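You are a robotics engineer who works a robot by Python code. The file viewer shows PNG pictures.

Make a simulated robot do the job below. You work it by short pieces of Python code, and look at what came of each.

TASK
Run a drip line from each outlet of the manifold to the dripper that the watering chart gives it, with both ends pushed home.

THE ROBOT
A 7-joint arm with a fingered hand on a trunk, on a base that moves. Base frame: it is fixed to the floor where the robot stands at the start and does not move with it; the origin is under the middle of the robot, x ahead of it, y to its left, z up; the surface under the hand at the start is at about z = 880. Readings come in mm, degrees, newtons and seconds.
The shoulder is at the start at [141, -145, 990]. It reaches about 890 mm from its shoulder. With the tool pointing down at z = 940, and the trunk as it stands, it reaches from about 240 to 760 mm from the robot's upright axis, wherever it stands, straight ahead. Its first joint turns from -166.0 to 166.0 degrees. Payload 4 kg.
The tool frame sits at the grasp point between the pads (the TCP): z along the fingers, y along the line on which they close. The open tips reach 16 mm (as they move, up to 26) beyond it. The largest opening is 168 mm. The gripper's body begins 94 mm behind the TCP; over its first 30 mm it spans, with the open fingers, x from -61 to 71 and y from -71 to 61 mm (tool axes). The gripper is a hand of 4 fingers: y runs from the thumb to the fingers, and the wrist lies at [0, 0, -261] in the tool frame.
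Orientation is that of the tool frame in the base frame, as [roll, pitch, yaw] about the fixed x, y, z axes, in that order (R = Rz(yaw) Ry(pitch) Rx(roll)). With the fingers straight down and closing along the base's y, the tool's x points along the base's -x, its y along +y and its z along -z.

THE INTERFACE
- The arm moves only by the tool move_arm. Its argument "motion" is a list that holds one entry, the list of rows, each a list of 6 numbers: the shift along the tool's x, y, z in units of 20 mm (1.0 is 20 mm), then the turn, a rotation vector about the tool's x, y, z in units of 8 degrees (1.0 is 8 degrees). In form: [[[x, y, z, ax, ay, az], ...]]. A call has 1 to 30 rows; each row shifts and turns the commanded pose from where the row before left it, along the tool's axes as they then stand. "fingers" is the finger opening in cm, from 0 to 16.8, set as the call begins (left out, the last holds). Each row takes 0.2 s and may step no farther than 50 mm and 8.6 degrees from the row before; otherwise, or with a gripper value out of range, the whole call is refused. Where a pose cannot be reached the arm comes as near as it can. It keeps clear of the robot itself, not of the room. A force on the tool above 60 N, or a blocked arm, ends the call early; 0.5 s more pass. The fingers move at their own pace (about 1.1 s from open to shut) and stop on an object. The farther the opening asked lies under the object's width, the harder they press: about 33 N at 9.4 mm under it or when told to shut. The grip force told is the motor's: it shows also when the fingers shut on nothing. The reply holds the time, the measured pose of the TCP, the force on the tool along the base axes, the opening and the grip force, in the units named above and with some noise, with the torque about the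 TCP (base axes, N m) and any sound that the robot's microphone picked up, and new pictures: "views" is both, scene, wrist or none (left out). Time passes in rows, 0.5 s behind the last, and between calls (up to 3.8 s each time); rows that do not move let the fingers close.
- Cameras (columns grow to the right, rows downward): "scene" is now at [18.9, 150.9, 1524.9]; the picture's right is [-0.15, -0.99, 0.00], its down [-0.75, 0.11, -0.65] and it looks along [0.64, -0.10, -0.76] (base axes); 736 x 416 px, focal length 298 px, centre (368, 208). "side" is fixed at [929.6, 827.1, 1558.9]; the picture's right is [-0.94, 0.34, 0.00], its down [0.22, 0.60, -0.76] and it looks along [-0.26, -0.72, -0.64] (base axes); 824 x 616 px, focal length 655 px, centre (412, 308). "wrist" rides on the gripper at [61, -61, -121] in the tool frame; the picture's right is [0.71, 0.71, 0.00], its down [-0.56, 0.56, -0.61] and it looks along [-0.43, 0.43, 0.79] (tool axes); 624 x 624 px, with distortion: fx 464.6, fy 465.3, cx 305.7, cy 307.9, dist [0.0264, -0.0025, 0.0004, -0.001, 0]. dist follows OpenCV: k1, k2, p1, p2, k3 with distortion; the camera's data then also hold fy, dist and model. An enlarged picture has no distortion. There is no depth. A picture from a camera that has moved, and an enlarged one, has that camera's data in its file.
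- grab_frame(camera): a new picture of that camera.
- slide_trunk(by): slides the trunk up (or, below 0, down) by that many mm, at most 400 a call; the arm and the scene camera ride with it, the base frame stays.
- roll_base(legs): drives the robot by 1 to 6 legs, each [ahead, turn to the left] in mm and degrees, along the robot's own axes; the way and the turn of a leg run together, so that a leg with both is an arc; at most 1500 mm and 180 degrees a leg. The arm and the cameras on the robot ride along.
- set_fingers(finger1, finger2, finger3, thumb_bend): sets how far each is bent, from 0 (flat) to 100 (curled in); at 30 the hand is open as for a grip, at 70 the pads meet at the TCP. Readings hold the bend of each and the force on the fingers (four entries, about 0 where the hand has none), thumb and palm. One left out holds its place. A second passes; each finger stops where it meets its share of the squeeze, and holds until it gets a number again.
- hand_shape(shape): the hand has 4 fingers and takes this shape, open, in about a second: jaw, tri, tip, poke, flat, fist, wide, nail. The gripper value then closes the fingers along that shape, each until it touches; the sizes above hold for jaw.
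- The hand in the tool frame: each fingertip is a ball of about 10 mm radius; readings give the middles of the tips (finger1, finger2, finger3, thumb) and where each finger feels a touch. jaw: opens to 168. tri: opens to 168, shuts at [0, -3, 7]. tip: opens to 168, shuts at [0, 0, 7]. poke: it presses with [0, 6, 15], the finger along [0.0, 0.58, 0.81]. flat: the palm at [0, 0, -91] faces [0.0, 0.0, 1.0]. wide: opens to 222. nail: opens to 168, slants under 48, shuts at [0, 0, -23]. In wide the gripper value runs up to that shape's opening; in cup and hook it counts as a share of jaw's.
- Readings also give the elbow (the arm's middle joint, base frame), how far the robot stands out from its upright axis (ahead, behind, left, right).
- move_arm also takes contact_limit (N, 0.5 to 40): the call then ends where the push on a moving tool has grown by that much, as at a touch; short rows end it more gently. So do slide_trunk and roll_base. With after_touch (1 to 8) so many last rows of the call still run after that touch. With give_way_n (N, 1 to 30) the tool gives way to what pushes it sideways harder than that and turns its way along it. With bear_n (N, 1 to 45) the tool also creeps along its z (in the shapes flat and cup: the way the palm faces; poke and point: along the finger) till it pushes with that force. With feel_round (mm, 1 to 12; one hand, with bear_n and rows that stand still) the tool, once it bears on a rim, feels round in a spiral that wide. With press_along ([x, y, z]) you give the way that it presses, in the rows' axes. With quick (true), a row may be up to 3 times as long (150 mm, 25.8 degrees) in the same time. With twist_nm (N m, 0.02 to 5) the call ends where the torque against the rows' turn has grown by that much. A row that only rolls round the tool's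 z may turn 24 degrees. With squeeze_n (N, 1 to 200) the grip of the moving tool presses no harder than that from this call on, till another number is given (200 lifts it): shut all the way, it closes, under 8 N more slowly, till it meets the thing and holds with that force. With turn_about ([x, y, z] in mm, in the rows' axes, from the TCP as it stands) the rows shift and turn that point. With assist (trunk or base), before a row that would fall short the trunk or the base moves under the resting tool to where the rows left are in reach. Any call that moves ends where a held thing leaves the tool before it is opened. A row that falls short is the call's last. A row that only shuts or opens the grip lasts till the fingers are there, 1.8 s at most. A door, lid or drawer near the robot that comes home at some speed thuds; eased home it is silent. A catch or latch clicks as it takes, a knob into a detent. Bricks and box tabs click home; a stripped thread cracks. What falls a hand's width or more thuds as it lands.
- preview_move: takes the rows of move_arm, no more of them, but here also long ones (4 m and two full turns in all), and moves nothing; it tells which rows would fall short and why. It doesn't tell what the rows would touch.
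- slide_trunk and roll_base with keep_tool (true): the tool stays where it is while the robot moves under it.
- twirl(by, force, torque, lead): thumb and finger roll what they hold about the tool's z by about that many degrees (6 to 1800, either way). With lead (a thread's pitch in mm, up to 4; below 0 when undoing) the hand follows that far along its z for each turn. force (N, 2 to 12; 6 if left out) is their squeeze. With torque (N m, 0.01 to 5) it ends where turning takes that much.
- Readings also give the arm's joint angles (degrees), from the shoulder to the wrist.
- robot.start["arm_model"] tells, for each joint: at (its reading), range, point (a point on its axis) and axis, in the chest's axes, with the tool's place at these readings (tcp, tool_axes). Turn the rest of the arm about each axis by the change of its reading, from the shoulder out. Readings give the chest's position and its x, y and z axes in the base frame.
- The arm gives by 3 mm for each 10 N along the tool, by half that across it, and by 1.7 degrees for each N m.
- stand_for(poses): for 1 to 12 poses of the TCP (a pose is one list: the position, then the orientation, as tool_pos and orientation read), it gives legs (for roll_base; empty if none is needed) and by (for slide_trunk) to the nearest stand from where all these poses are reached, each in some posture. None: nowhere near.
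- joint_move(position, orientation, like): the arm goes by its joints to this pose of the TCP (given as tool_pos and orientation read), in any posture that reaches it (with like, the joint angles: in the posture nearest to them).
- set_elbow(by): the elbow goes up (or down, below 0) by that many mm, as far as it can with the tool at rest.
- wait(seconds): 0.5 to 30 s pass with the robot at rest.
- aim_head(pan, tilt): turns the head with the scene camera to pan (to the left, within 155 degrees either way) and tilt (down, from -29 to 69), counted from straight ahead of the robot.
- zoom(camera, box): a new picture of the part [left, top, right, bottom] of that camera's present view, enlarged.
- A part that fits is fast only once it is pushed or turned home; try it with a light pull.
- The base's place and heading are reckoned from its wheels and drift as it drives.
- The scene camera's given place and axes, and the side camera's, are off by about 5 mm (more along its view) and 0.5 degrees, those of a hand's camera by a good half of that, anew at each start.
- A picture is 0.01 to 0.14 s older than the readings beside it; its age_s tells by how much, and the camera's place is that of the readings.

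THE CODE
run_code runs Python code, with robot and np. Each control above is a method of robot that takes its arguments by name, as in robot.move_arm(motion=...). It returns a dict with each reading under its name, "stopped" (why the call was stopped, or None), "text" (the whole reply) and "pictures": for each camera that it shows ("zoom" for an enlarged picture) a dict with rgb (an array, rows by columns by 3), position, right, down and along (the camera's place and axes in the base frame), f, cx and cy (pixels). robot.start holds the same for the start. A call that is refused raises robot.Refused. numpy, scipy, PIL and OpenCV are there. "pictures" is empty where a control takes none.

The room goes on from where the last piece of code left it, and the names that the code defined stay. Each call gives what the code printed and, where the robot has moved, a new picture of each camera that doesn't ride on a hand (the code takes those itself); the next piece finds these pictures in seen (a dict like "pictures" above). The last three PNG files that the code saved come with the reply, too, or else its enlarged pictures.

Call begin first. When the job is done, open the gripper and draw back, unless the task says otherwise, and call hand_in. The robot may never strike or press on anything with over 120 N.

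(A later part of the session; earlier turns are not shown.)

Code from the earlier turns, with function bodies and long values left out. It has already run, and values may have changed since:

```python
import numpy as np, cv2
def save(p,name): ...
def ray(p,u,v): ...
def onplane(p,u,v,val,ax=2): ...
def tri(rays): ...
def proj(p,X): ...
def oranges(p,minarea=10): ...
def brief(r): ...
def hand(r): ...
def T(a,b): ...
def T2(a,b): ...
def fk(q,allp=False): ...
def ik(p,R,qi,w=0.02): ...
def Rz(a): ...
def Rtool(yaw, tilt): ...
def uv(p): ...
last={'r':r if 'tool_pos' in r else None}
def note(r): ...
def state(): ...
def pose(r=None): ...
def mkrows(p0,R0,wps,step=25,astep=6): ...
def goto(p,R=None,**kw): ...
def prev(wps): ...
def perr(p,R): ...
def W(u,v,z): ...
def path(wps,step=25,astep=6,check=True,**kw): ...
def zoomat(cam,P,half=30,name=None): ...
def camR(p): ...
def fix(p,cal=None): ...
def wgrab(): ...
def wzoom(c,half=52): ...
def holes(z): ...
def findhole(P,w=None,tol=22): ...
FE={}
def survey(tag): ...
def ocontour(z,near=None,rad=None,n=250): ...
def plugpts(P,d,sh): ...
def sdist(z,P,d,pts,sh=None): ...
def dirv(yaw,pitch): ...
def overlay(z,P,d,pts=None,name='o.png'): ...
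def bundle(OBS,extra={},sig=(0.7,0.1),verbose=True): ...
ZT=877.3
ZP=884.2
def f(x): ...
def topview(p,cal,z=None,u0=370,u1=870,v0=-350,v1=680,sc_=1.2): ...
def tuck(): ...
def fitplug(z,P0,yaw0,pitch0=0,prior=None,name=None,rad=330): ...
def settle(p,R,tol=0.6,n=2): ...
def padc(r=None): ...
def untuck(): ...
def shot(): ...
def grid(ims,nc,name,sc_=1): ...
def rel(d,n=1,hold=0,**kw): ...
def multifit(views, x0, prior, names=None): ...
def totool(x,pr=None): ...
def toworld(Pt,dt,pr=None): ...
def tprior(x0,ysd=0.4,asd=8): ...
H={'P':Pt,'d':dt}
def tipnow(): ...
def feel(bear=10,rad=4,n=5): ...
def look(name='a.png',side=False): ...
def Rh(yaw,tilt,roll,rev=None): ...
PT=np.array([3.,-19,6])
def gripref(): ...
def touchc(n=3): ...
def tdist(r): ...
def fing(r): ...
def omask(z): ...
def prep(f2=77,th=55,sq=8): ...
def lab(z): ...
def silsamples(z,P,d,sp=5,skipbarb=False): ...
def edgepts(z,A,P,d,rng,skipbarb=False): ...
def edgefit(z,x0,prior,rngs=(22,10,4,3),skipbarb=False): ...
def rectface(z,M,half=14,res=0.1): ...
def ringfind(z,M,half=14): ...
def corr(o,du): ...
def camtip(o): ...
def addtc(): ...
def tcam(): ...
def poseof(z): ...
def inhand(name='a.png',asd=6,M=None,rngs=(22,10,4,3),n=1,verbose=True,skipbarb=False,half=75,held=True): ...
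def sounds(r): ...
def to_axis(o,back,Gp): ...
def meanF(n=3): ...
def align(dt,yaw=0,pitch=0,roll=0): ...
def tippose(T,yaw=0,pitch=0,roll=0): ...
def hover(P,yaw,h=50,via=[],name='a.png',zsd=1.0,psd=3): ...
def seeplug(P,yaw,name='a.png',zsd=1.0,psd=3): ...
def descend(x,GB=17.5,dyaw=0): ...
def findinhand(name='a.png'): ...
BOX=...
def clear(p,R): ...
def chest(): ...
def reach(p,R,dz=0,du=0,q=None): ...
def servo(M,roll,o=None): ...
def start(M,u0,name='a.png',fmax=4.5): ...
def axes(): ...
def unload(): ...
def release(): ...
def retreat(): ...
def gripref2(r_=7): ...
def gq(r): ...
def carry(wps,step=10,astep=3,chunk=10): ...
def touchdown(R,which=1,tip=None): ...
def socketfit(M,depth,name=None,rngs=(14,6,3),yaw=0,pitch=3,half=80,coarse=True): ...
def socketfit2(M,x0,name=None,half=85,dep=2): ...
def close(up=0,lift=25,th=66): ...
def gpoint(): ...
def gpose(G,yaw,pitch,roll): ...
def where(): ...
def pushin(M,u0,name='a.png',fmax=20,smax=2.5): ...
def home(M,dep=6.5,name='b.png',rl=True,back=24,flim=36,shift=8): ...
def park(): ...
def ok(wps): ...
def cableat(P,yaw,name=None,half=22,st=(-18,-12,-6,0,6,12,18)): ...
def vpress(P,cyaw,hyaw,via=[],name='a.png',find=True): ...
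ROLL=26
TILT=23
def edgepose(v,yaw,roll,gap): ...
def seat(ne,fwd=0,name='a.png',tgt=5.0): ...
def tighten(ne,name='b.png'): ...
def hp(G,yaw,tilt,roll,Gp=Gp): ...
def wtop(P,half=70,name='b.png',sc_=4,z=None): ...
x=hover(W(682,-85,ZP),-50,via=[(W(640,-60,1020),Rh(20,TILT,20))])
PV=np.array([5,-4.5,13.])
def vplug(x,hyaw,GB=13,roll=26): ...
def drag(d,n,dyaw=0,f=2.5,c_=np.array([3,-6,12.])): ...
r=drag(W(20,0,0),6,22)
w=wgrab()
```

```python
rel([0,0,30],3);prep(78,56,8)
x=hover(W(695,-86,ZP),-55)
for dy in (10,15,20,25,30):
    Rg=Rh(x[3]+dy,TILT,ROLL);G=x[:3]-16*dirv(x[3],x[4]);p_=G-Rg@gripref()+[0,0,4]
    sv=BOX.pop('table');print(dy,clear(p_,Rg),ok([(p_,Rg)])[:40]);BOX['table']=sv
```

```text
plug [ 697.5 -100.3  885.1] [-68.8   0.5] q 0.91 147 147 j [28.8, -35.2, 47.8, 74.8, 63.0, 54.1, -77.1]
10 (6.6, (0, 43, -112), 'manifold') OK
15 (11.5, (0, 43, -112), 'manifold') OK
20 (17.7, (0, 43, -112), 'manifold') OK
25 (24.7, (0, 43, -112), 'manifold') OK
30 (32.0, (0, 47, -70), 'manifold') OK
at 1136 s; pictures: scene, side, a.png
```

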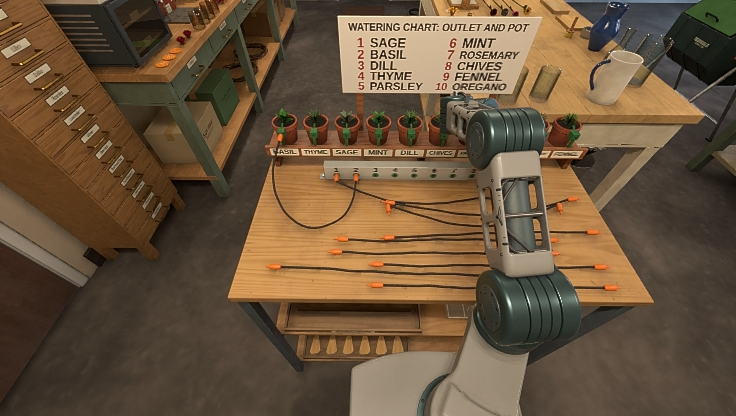

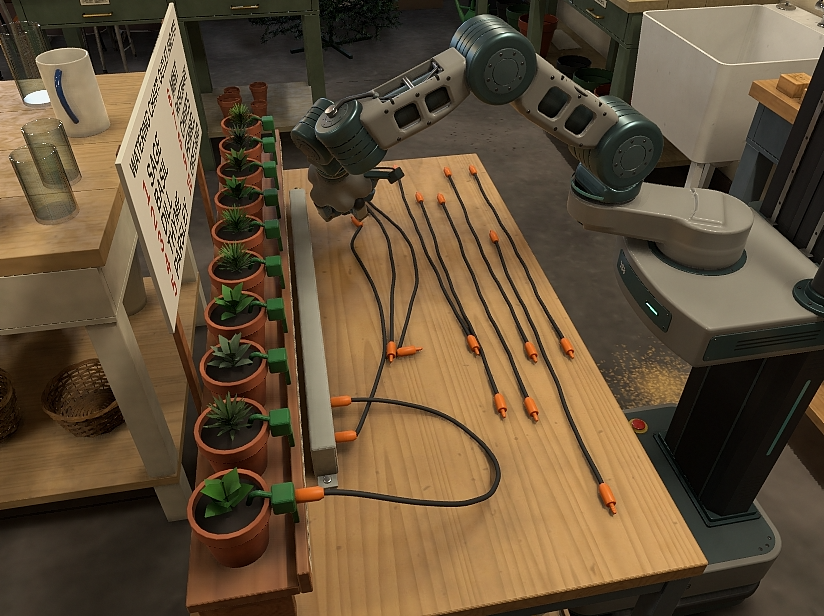

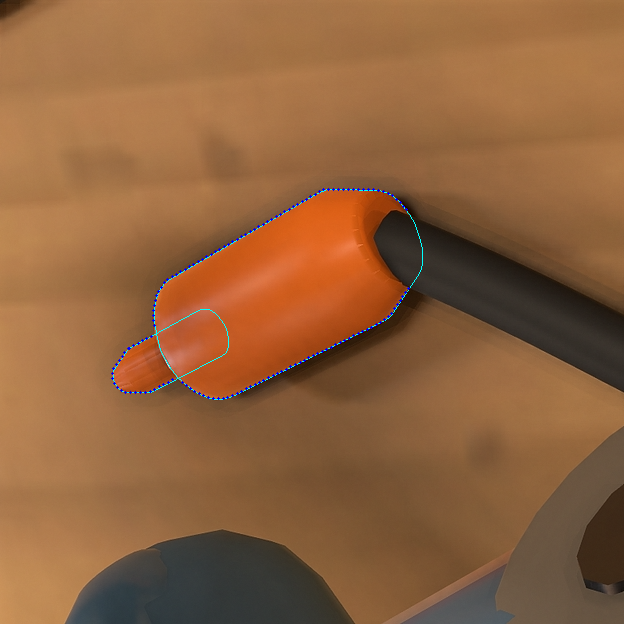

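```python
e=descend(x,GB=14.5,dyaw=13);r=close(lift=0);rel(W(-8,0,20),4)
o=findinhand(None);where()
def toG(Gt,tol=0.7):
    for i in range(2):
        state();p,R=pose();d=Gt-(p+R@gpoint()[0])
        if np.linalg.norm(d)<tol: break
        rel(d,max(1,int(np.linalg.norm(d)/4)),hold=1)
na=W(-0.55,0,0.835);Gc=W(781.8,-65,941)
wps=[gpose(W(715,-70,945),-72,0,-5),gpose(W(750,-65,965),-88,0,-28),gpose(Gc+9*na,-90,0,-30)];print([clear(*w_) for w_ in wps])
carry(wps,chunk=15);state();o=inhand('a.png');toG(Gc+7*na);where()
r=rel(-na*13,13,contact_limit=2.2);r=state();fing(r);where()
rel([0,0,0],1,squeeze_n=2.5);r=state();fing(r)
r=note(robot.set_fingers(thumb_bend=66));fing(r);r=state();fing(r)
o=inhand('b.png');where()
```

```text
STOP stopped in row 14: the force on the tool changed by as much as was asked; the commanded po
err [-1.3  3.   4.9] [0.1, 1.6, 0.0, 0.0, 0.1, 0.0]
b 77.0 56.0 tips [-4.8, -4.6] [-39.1, 6.9] ff 1.6 0.1 touch [[4.2, 2.4, -3.4], None] None F [-0.6 -0.1  1.2]
b 77.0 63.0 tips [-3.8, -4.8] [-29.1, 9.9] ff 2.3 7.7 touch [[1.5, -9.4, -2.1], [3.7, -27.7, 16.3]] 26.0 F [-1.5 -1.3  6.8]
b 77.0 64.0 tips [-2.9, -4.4] [-25.5, 8.5] ff 6.2 5.7 touch [[1.7, -7.5, 0.0], [-0.4, -19.5, 7.2]] 14.2 F [-0.1  0.3  0.3]
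gq [-4.6  4.4]
inhand tip [-25.7  -9.8  20.1] yaw,pitch [-61.3   1. ] GB 18.8 G-c [2.  2.  4.5] n 84 83
  f2 [698.  -74.5 915.4] th [676.9 -89.7 914. ] G [687.8 -85.3 907.3] [  0.  -12.    9.8]
[(48.0, (0, 46, -38), 'manifold'), (34.0, (0, 46, -38), 'drip'), (9.1, (0, 46, -38), 'drip')]
  c [734.2 -94.8 953.3] ff 6.0 5.6 11.9 [-5.5  6. ] F [ 0.2  1.2 -1. ]
  c [778.3 -92.  947.3] ff 5.9 5.6 11.9 [-5.5  5.7] F [0.8 0.3 0. ]
inhand tip [-25.9  -9.7  20. ] yaw,pitch [-90.2   0.6] GB 18.2 G-c [2.1 1.4 5.2] n 80 80
  f2 [778.5 -58.8 963.1] th [764.6 -62.  941.2] G [777.1 -63.3 946.8] [  0.  -11.9  10. ]
STOP stopped in row 12: the force on the tool changed by as much as was asked; the commanded po
b 77.0 63.0 tips [-2.9, -4.8] [-25.5, 8.5] ff 6.4 5.6 touch [[-0.5, -7.8, 0.1], [0.1, -18.7, 6.9]] 12.9 F [-1.   0.5  1.5]
  f2 [782.4 -58.3 956.7] th [768.6 -62.2 934.7] G [781.1 -63.6 940.3] [  0.  -11.9  10. ]
b 77.0 63.0 tips [-3.4, -4.5] [-27.4, 7.7] ff 4.3 3.4 touch [[1.3, -7.8, -1.5], [0.4, -18.9, 7.4]] 14.3 F [-1.2  0.2  1.3]
b 77.0 63.0 tips [-3.4, -4.5] [-27.4, 7.7] ff 4.3 3.4 touch [[1.2, -8.0, -1.5], [0.5, -19.2, 6.8]] 14.0 F [-0.6  0.6  0.9]
b 77.0 63.0 tips [-3.4, -4.5] [-27.4, 7.7] ff 4.3 3.4 touch [[0.5, -8.1, -1.4], [-0.3, -19.5, 8.3]] 15.0 F [-1.1  0.9  1. ]
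inhand tip [-25.9  -9.8  19.5] yaw,pitch [-89.9   1.1] GB 19.3 G-c [2.2 0.6 5.7] n 80 78
  f2 [781.8 -59.2 956.7] th [766.7 -61.3 934.5] G [780.5 -63.4 940.6] [  0.  -12.3   9.6]
at 1162 s; pictures: scene, side, a.png, b.png
```

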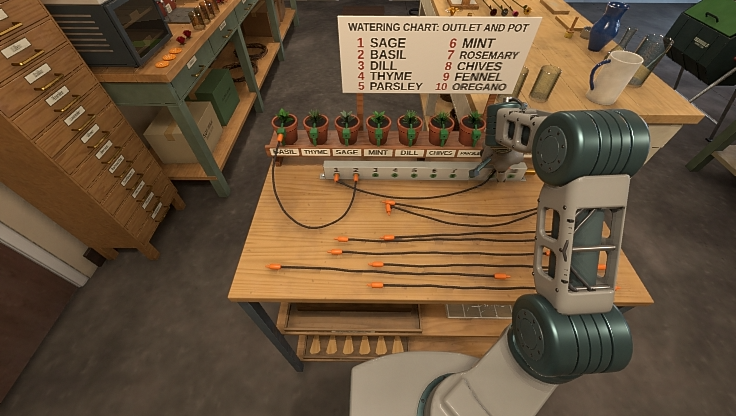

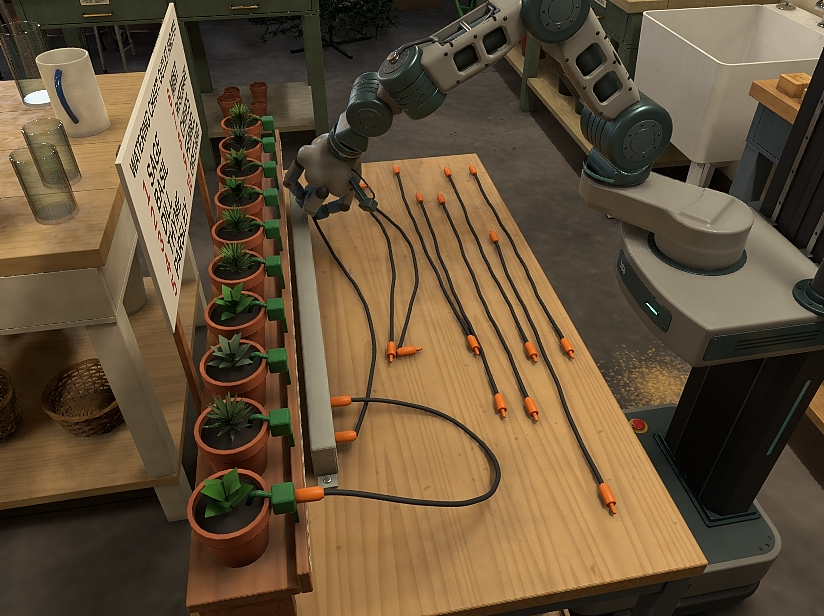

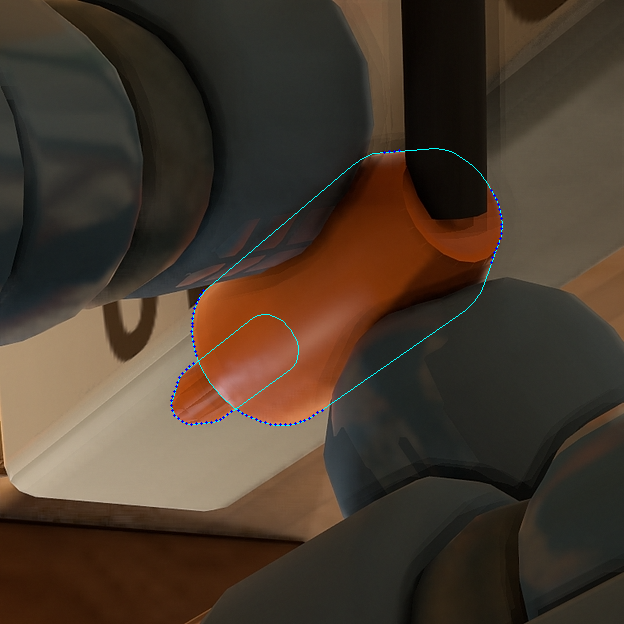

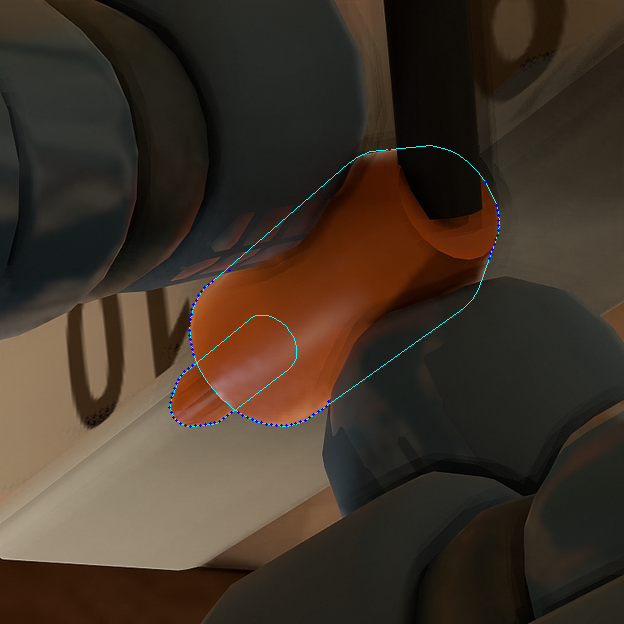

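```python
ne=W(-0.74,0,0.67);d=pose()[1]@H['d']
for i in range(7):
    r=rel(-1.4*ne+0.3*d,1,hold=2);fing(r)
    if np.linalg.norm(r['contact_force'])>8: break
o=findinhand('a.png');where()
```

```text
b 77.0 63.0 tips [-2.8, -4.5] [-27.4, 7.7] ff 5.3 3.8 touch [[0.7, -7.1, 0.0], [-0.3, -19.2, 6.8]] 13.9 F [-1.4  0.8  2.4]
b 77.0 63.0 tips [-2.8, -4.5] [-27.4, 7.7] ff 5.5 4.0 touch [[1.3, -7.3, -0.9], [-0.3, -18.9, 6.7]] 14.0 F [-1.7  0.   3.2]
b 77.0 63.0 tips [-4.0, -5.4] [-27.4, 7.7] ff 5.9 3.5 touch [[0.6, -7.1, -2.2], [0.3, -20.0, 7.0]] 15.8 F [-4.1  0.5  4.3]
b 77.0 63.0 tips [-4.0, -5.4] [-27.9, 7.8] ff 7.3 2.8 touch [[1.7, -7.8, -2.9], [0.0, -19.2, 6.1]] 14.6 F [-3.6  0.5  6.3]
b 78.0 63.0 tips [-4.2, -5.5] [-27.9, 7.8] ff 7.5 3.1 touch [[0.8, -7.9, -3.6], [-0.1, -21.4, 6.7]] 17.0 F [-4.5 -0.   6.4]
b 77.0 63.0 tips [-3.6, -5.4] [-27.9, 9.1] ff 8.7 2.4 touch [[1.3, -9.2, -3.1], [-1.2, -21.4, 4.1]] 14.4 F [-1.6  0.1  8.3]
inhand tip [-27.5 -12.7  14.5] yaw,pitch [-89.4   1.2] GB 18.4 G-c [1.2 0.4 3.1] n 98 97
  f2 [787.5 -59.8 954.4] th [773.1 -62.9 930.2] G [781.2 -62.6 940.8] [  0.  -15.6   3.9]
at 1167 s; pictures: scene, side, a.png
```

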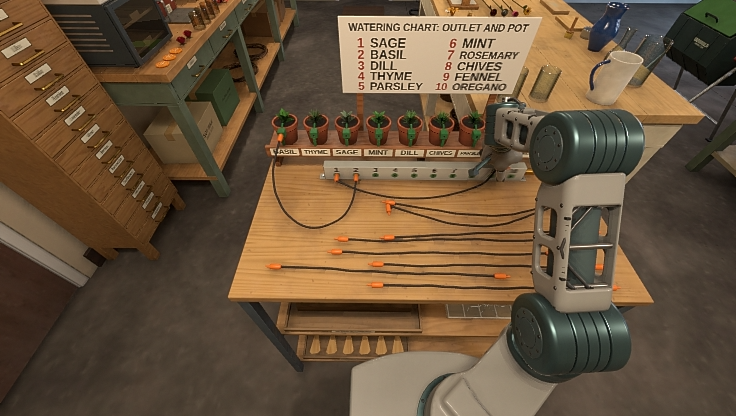

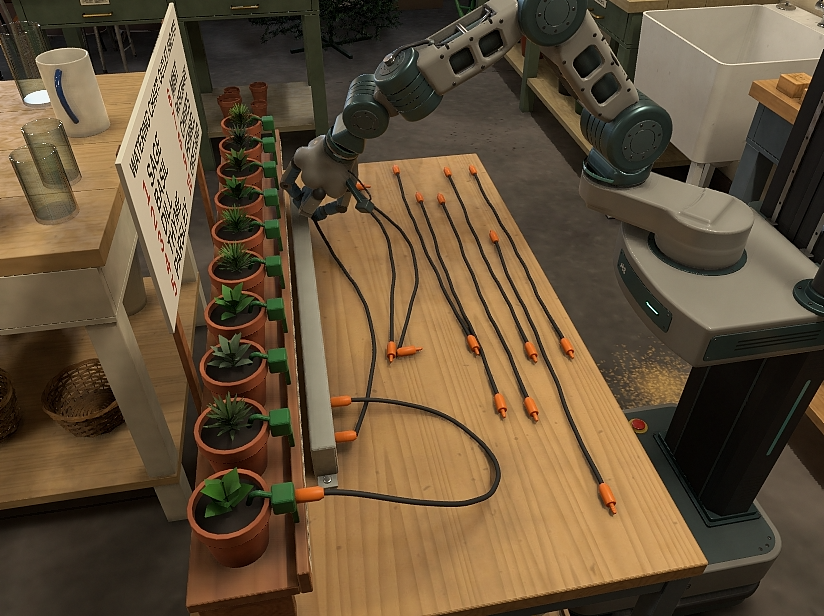

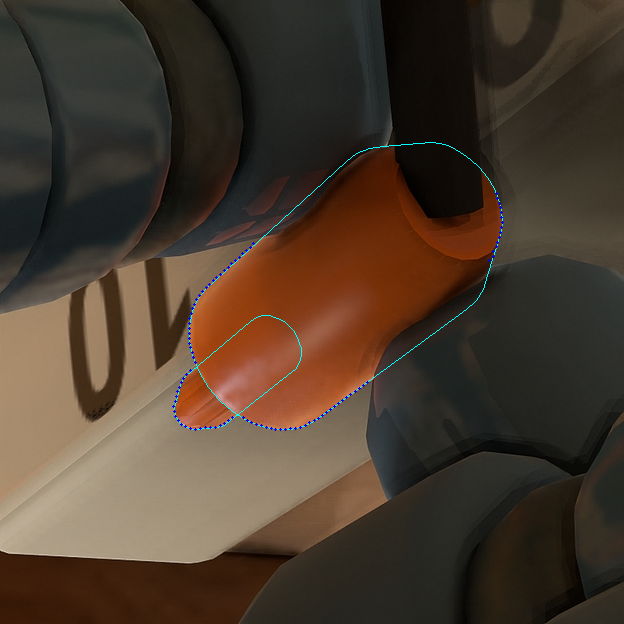

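```python
def tighten(ne,name='b.png'):
    r=rel([0,0,0],2,squeeze_n=13);fing(r)
    for tb in (69,70,70,70):
        r=note(robot.set_fingers(thumb_bend=tb));fing(r)
        if r['finger forces'][4]<9: r=state()
        if r['finger forces'][4]>9: break
        rel(0.7*ne,1,hold=1)
    else: raise RuntimeError('not tight')
    r=rel(4*ne,2,hold=2);fing(r)
    if not tdist(r): raise RuntimeError('not held')
    r=rel(10*ne,2,hold=2);fing(r)
    print(gq(r));o=findinhand(name);where();return o
o=tighten(ne,'a.png')
```

```text
b 77.0 63.0 tips [-3.6, -5.4] [-27.9, 9.1] ff 8.2 2.4 touch [[0.5, -9.0, -2.4], [-1.3, -22.4, 4.3]] 15.1 F [-1.1  0.3  7.2]
b 77.0 65.0 tips [-3.6, -5.4] [-27.2, 10.9] ff 7.9 2.5 touch [[1.1, -9.1, -1.5], [-1.1, -20.5, 4.2]] 12.9 F [-1.   0.5  7.1]
b 77.0 67.0 tips [-3.1, -5.7] [-26.5, 11.8] ff 8.3 4.0 touch [[1.4, -8.9, -2.1], [-1.9, -21.5, 4.8]] 14.7 F [-2.   2.   5.5]
b 75.0 67.0 tips [0.1, -2.2] [-23.2, 10.1] ff 12.3 10.7 touch [[0.0, -6.4, -1.8], [-0.6, -17.0, 5.8]] 13.1 F [-1.8  1.3  3.8]
b 74.0 67.0 tips [1.5, -0.9] [-22.2, 10.3] ff 9.1 9.7 touch [[-0.8, -4.6, -0.3], [-1.1, -16.6, 6.1]] 13.6 F [-0.4 -0.2 -0.4]
b 74.0 67.0 tips [1.5, -0.9] [-22.2, 10.3] ff 9.0 9.6 touch [[0.3, -5.4, -0.3], [-1.2, -17.1, 5.8]] 13.3 F [-0.6 -0.2 -1. ]
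[-6.9  0.6]
inhand tip [-27.6  -9.6  16.6] yaw,pitch [-92.1  -2.1] GB 18.5 G-c [0.7 0.5 1.7] n 93 88
  f2 [784.5 -62.1 959. ] th [768.8 -65.3 938.2] G [776.6 -64.4 948.3] [  0.  -10.4   5.2]
at 1175 s; pictures: scene, side, a.png
```

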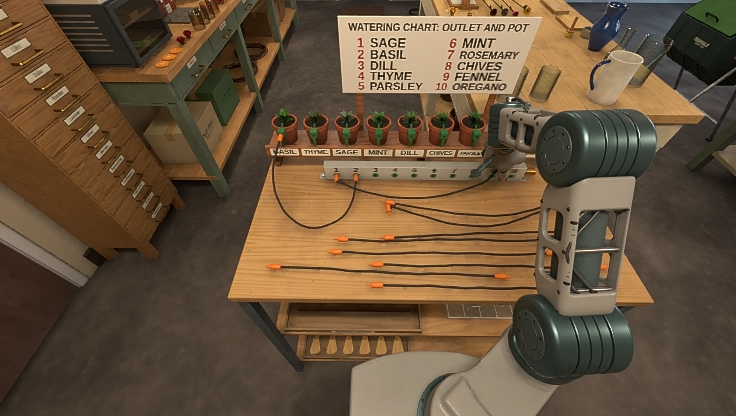

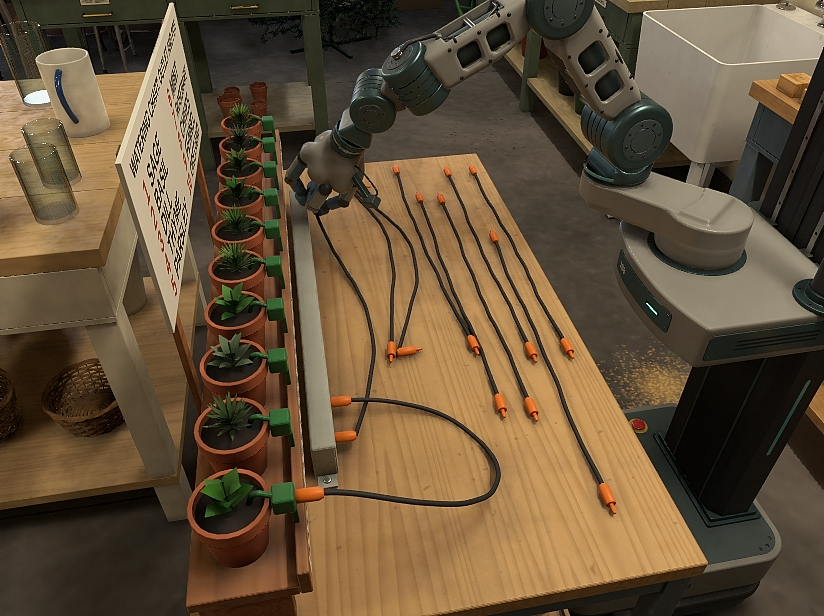

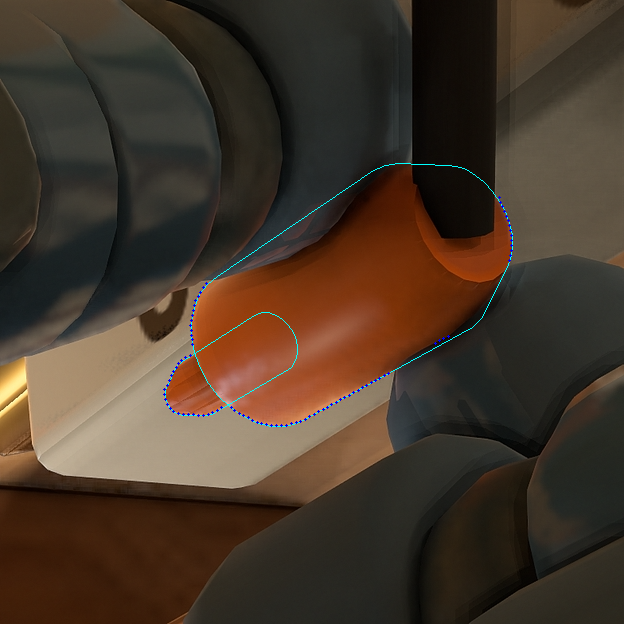

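```python
M=FE['D3'];print(uv(M))
for RL in (0,-12,-24):
    wps=[gpose(W(720,-50,1000),-70,0,-20),gpose(W(640,100,1040),-40,0,-10),gpose(W(630,280,1050),-10,0,RL),tippose(M+W(-90,-10,15),0,0,RL),tippose(M+W(-22,0,0),0,0,RL)]
    t=ok(wps+[tippose(M+W(22,0,0),0,0,RL)]);print(RL,t,clear(*tippose(M+W(12,0,0),0,0,RL)))
    if t=='OK': break
carry(wps,step=16,astep=4,chunk=15);state()
o=inhand('a.png',M=M,half=90);print(last['r']['joint angles'])
```

```text
[ 828.   398.9 1017.3]
0 OK (14.0, (-16, 0, -25), 'drip')
  c [ 685.3   27.6 1025.8] ff 8.8 8.4 13.3 [-8.   0.9] F [ 0.3 -0.8  0.2]
  c [ 658.7  257.  1049.8] ff 8.8 9.3 11.9 [-6.9 -0.1] F [-0.2 -0.4 -0.2]
  c [ 805.3  398.3 1018.5] ff 8.9 9.2 14.9 [-6.1 -0.6] F [-0.9 -0.2 -0.3]
inhand tip [-27.6  -9.1  16.5] yaw,pitch [0.  0.3] GB 18.0 G-c [ 0.7 -0.1  1.7] n 88 83
 hole-M [-0.   0.5  0.2] 0.87 tip-hole [-23.    0.4   1.9]
[11.4, -53.9, 32.7, 71.9, 28.2, 55.2, -72.2]
at 1186 s; pictures: scene, side, a.png
```

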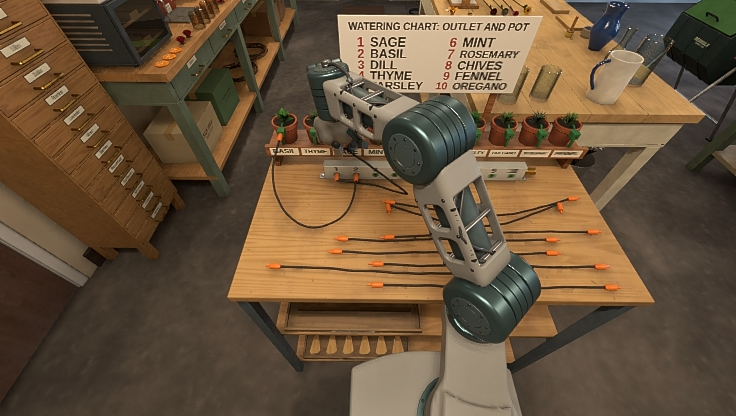

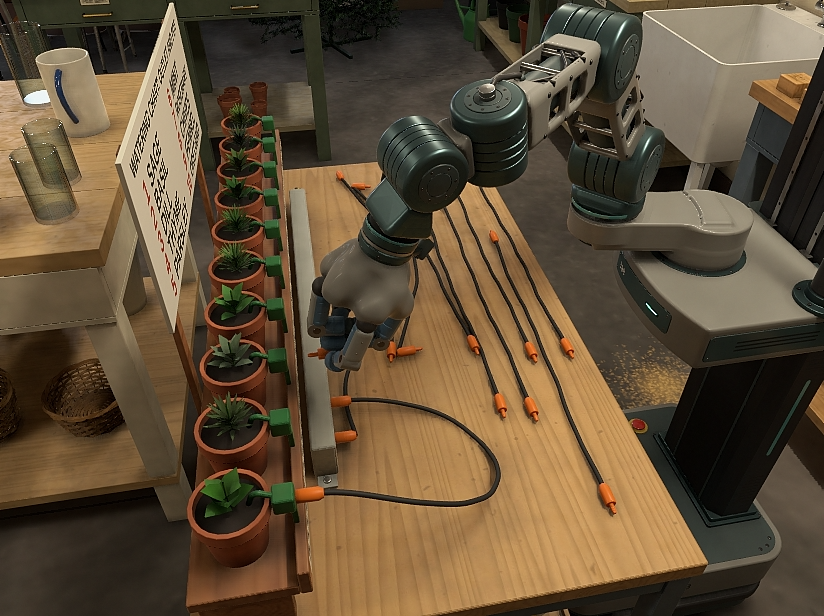

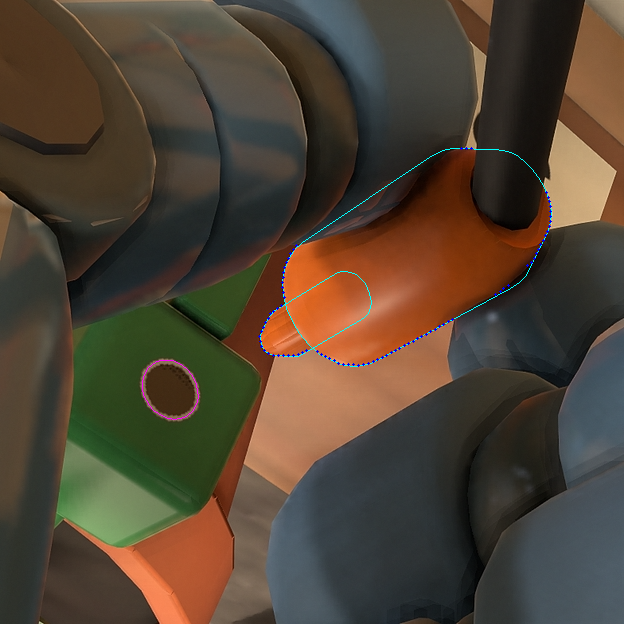

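```python
o,u0=servo(M,RL,o);o,dep,snap=pushin(M,u0);print(dep,snap)
```

```text
tip-hole [-8.8  1.1 -1. ] 0.88 106 [-0.   0.3]
  tip-hole [-5.6 -1.   1. ] 0.74 106 [-0.1  0.2]
STOP stopped in row 12: the held thing left the tool; the commanded pose is now the measured on
b 75.0 70.0 tips [0.4, -2.1] [-11.8, 7.8] ff 0.0 0.1 touch [None, None] None F [-0.2  1.  -0.4]
Traceback (most recent call last):
  File "code137", line 2, in <module>
    o,u0=servo(M,RL,o);o,dep,snap=pushin(M,u0);print(dep,snap)
                                  ~~~~~~^^^^^^
  File "code109", line 5, in pushin
    o=inhand(None,M=M,rngs=(10,4,3),skipbarb=True,verbose=False);ims.append(o['im']);dep=uv(o['tip']-M);print('  depth',dep,o['x'][3:]);c0=camtip(o)
  File "code58", line 12, in inhand
    if tc is None and held: raise RuntimeError('not held')
                            ^^^^^^^^^^^^^^^^^^^^^^^^^^^^^^
RuntimeError: not held
at 1193 s; pictures: scene, side, 2074_zoom.png, 2078_zoom.png
```

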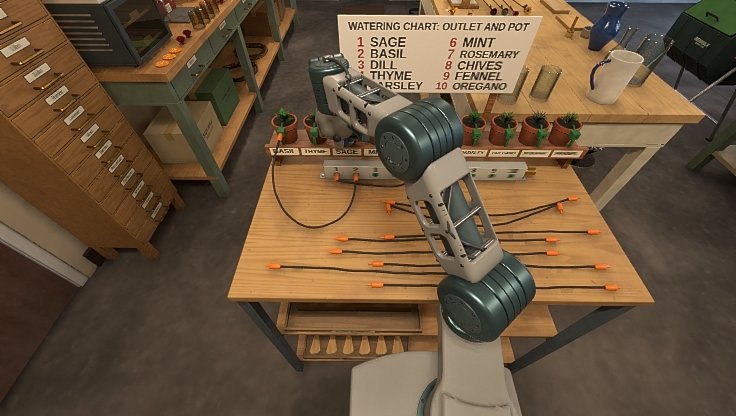

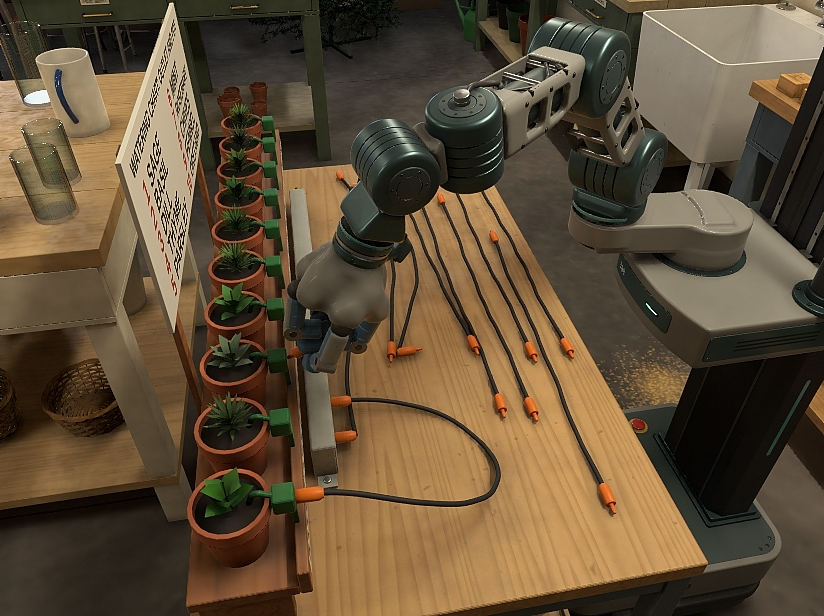

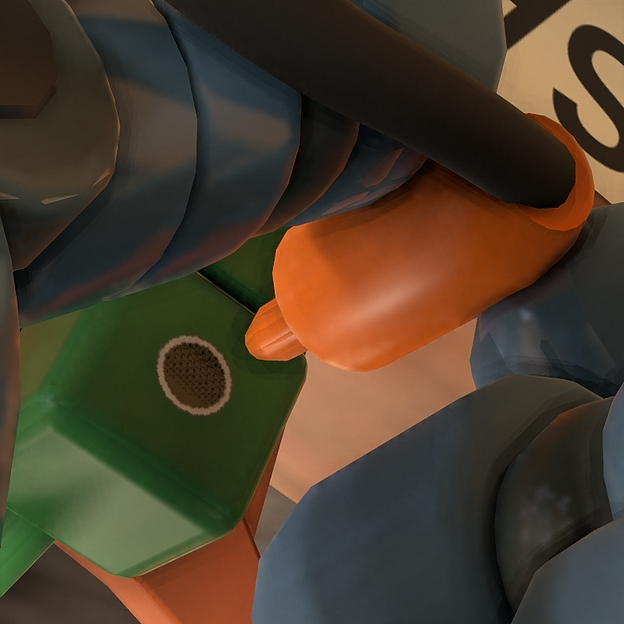

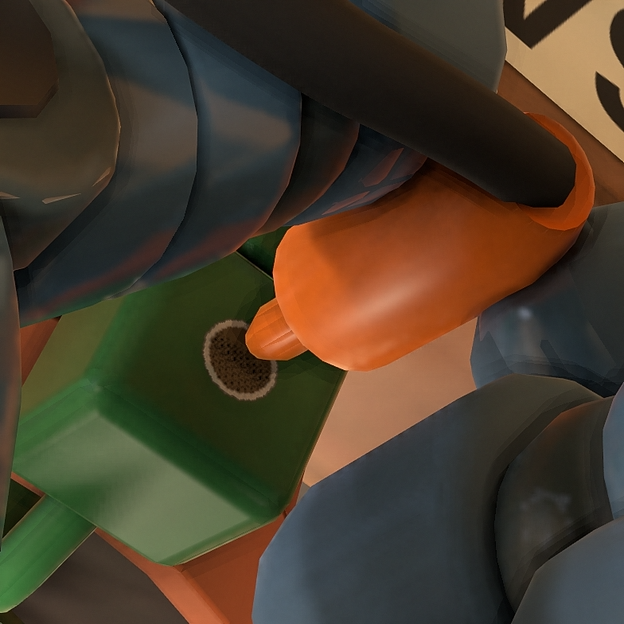

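```python
w=wgrab();save(w['rgb'],'a.png');b=zoomat('side',M+W(-20,0,0),45,'b.png');print(last['r']['text'])
```

```text
time: 1193.2
tool_pos: [858.0, 269.1, 1022.3]
orientation: [179.9, 22.8, 168.8]
contact_force: [-0.7, -0.1, -0.1]
mean force: [-0.32, 0.17, -0.22]
moment: [-0.02, -0.02, 0.01]
gripper_width: 24.6
grip_force: 0.0
shape: fingers
bend: [88.0, 75.0, 100.0, 70.0]
finger forces: [0.0, 0.0, 0.0, 0.1, 0.0, 0.0]
fingertips: [[-15.9, -0.1, -25.3], [-0.2, 0.4, -2.1], [23.2, -0.4, -54.6], [-0.3, -11.8, 7.8]]
joint angles: [8.4, -47.9, 36.5, 65.8, 27.9, 56.9, -75.2]
elbow: [499.2, 175.8, 1287.1]
trunk travel left (down, up): [-582.0, 8.0]
robot x, y, heading: [120.6, 150.6, -9.4]
stands out: [736.0, 257.0, 303.0, 267.0]
chest position: [121.1, 148.9, 1098.2]
chest axes: [[0.986, -0.1666, -0.0001], [0.1666, 0.986, -0.0001], [0.0001, 0.0001, 1.0]]
head pan, tilt: [0.0, 50.1]
at 1193 s; pictures: a.png, b.png
```

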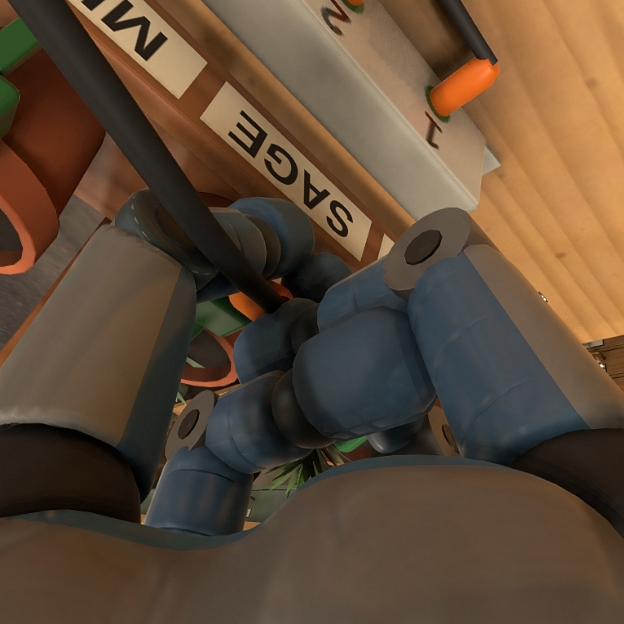

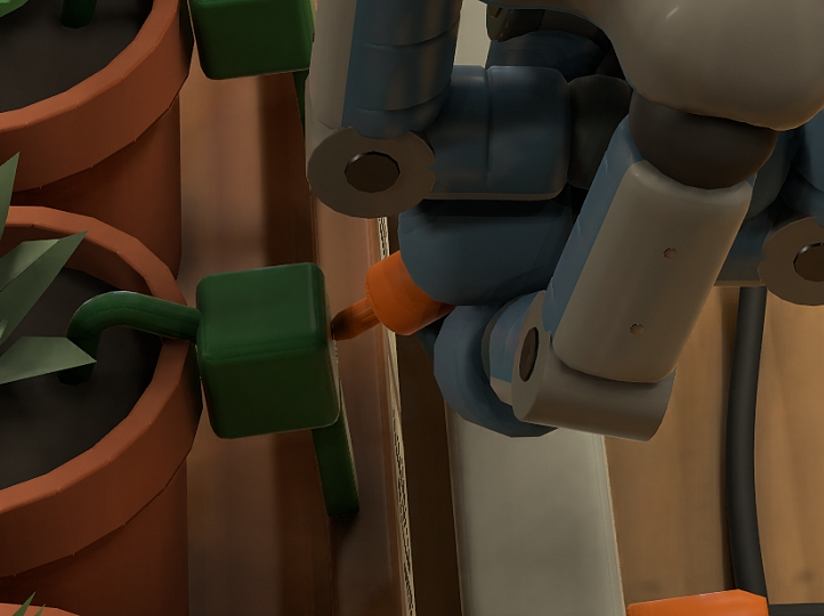

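```python
rel(W(-20,0,0),5);
wps=[hp(W(740,340,1020),-10,18,0),hp(W(705,200,990),-30,18,5),hp(W(700,40,940),-45,18,15),hp(W(700,-45,912),-45,18,20)]
print(ok(wps))
r=path(wps[:2],step=12,astep=3);w=wgrab();save(w['rgb'],'a.png')
r=path(wps[2:],step=12,astep=3);w=wgrab();save(w['rgb'],'b.png')
```

```text
OK
at 1204 s; pictures: scene, side, a.png, b.png
```

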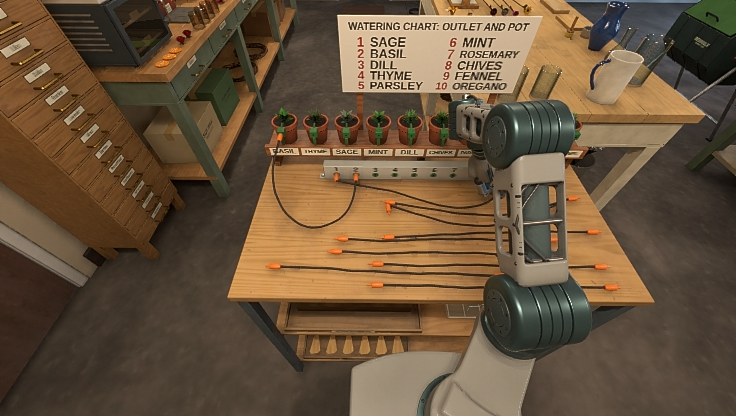

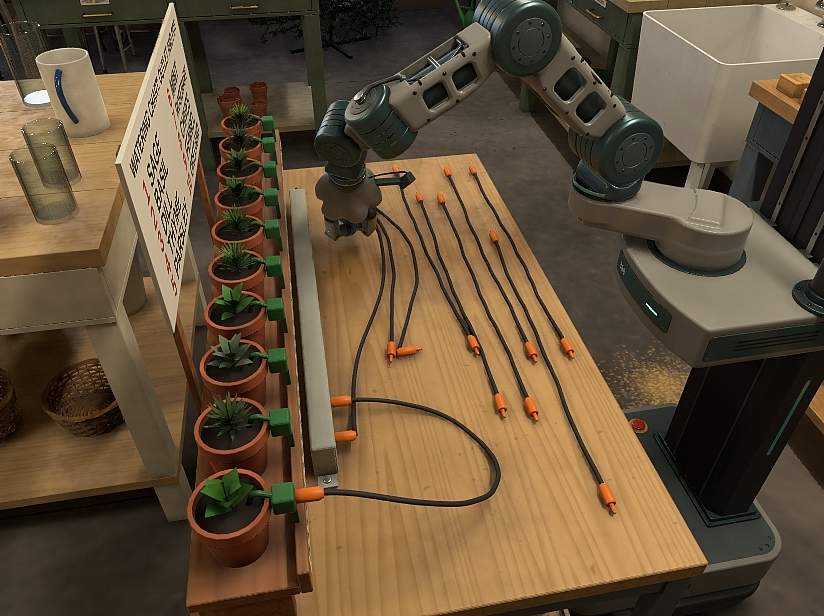

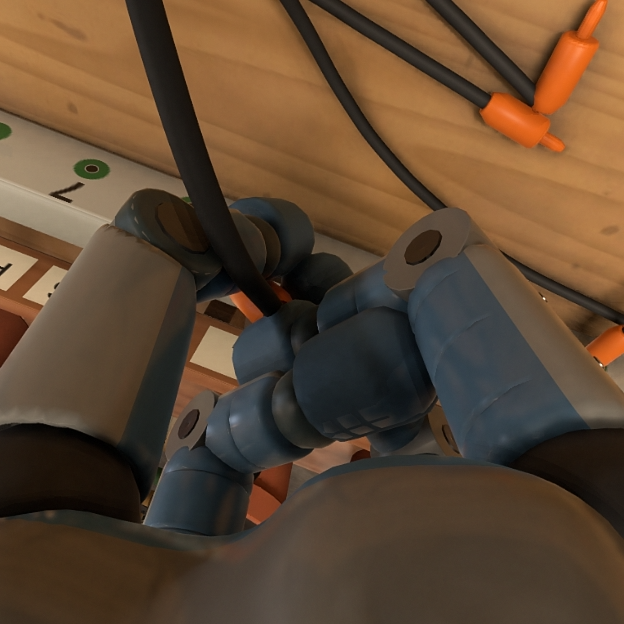

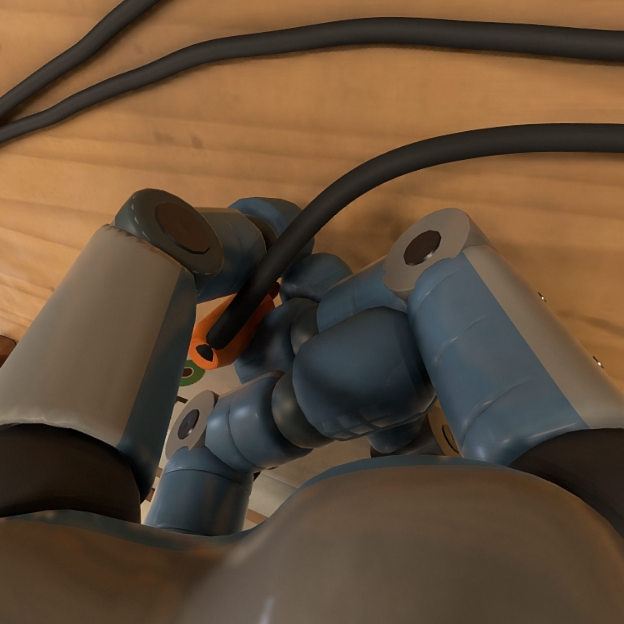

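```python
r=path([hp(W(700,-75,897),-45,18,20)],step=5);w=wgrab();save(w['rgb'],'a.png');fing(r)
r=note(robot.set_fingers(thumb_bend=50));state();rel(pose()[1]@np.array([0,6,-2.]),2);w=wgrab();save(w['rgb'],'b.png')
rel([0,0,45],6);prep(78,56,8);wtop(W(690,-70,0),name='c.png')
```

```text
b 75.0 70.0 tips [0.4, -2.1] [-11.8, 7.8] ff 0.0 0.0 touch [None, None] None F [-0.2 -0.7  0. ]
at 1214 s; pictures: scene, side, a.png, b.png, c.png
```

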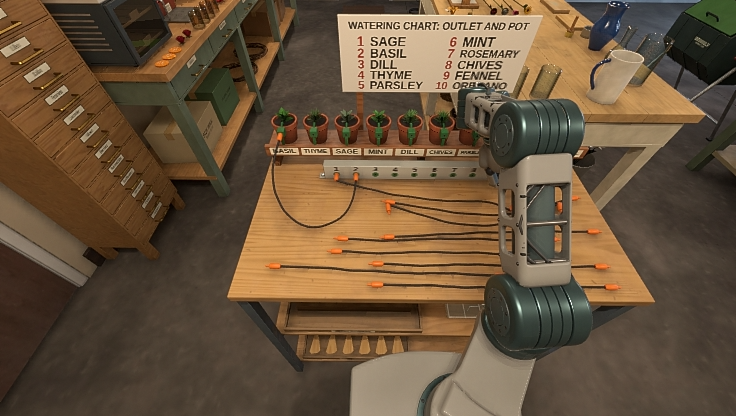

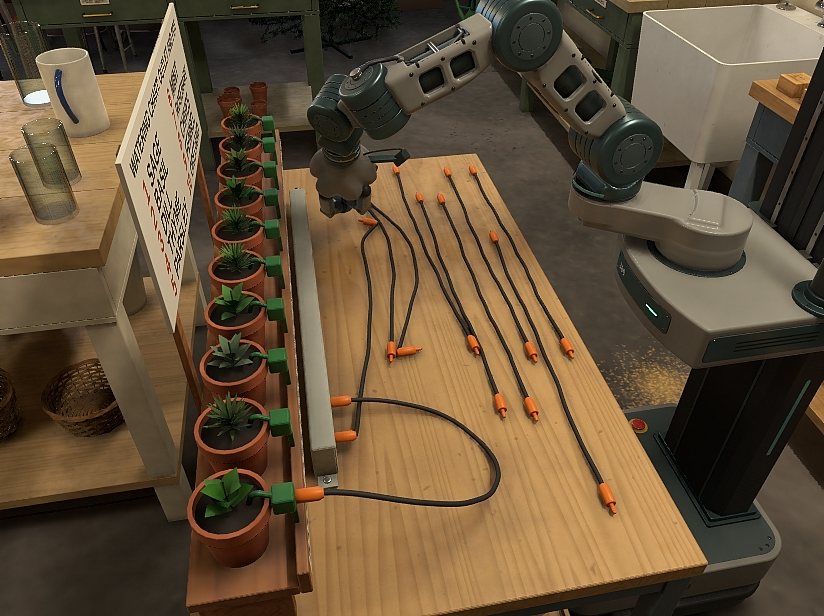

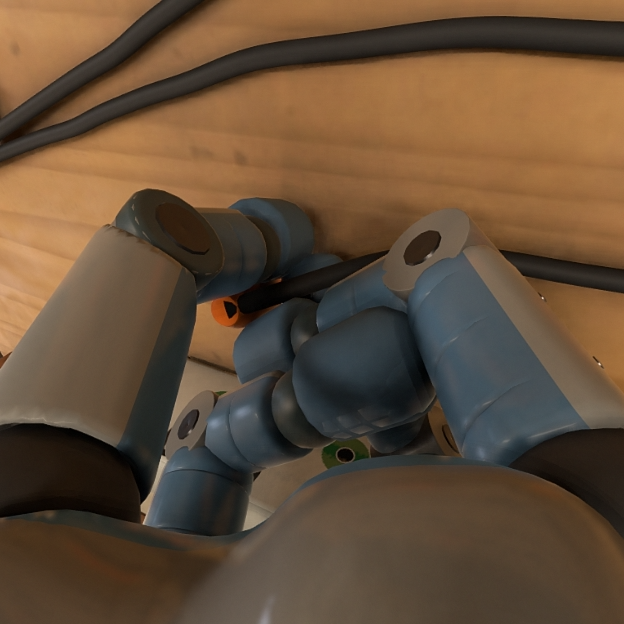

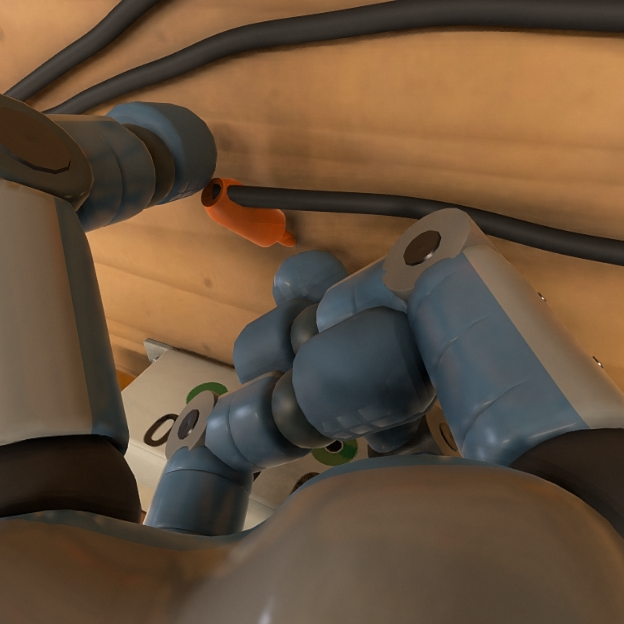

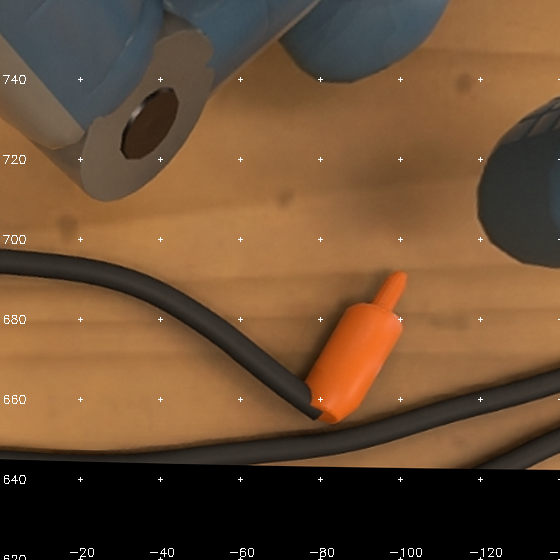

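```python
x=hover(W(670,-88,ZP),-27)
vplug(x,-32);r=drag(W(32,-2,0),8,-10)
rel([0,0,30],3);prep(78,56,8)
x=hover(W(702,-90,ZP),-38);wtop(W(690,-70,0),name='b.png')
```

```text
plug [680.3 -91.5 884.9] [-30.1   0.3] q 0.91 144 145 j [40.9, -51.8, 27.1, 108.5, 43.8, 35.3, -75.4]
(68.0, (-40, 0, -42), 'manifold')
STOP stopped in row 6: the force on the tool changed by as much as was asked; the commanded pos
vplug [ 2.2 -1.   4.2]
b 77.0 68.0 tips [-3.3, -3.8] [-15.3, 7.2] ff 0.0 4.2 touch [None, [0.9, -9.1, 6.4]] None F [-0.3 -0.1  1.5]
None
b 77.0 68.0 tips [-3.3, -5.7] [-15.3, 7.2] ff 0.1 0.0 touch [None, None] None F [ 0.5 -0.1  0. ]
[711.3 -81.4 897. ] [33.3, -39.5, 43.4, 89.2, 48.5, 42.2, -71.4]
plug [688.1 -88.5 884.3] [-16.    0.4] q 1.0 136 136 j [33.0, -40.5, 37.1, 91.7, 49.6, 43.5, -76.9]
at 1228 s; pictures: scene, side, a.png, b.png
```

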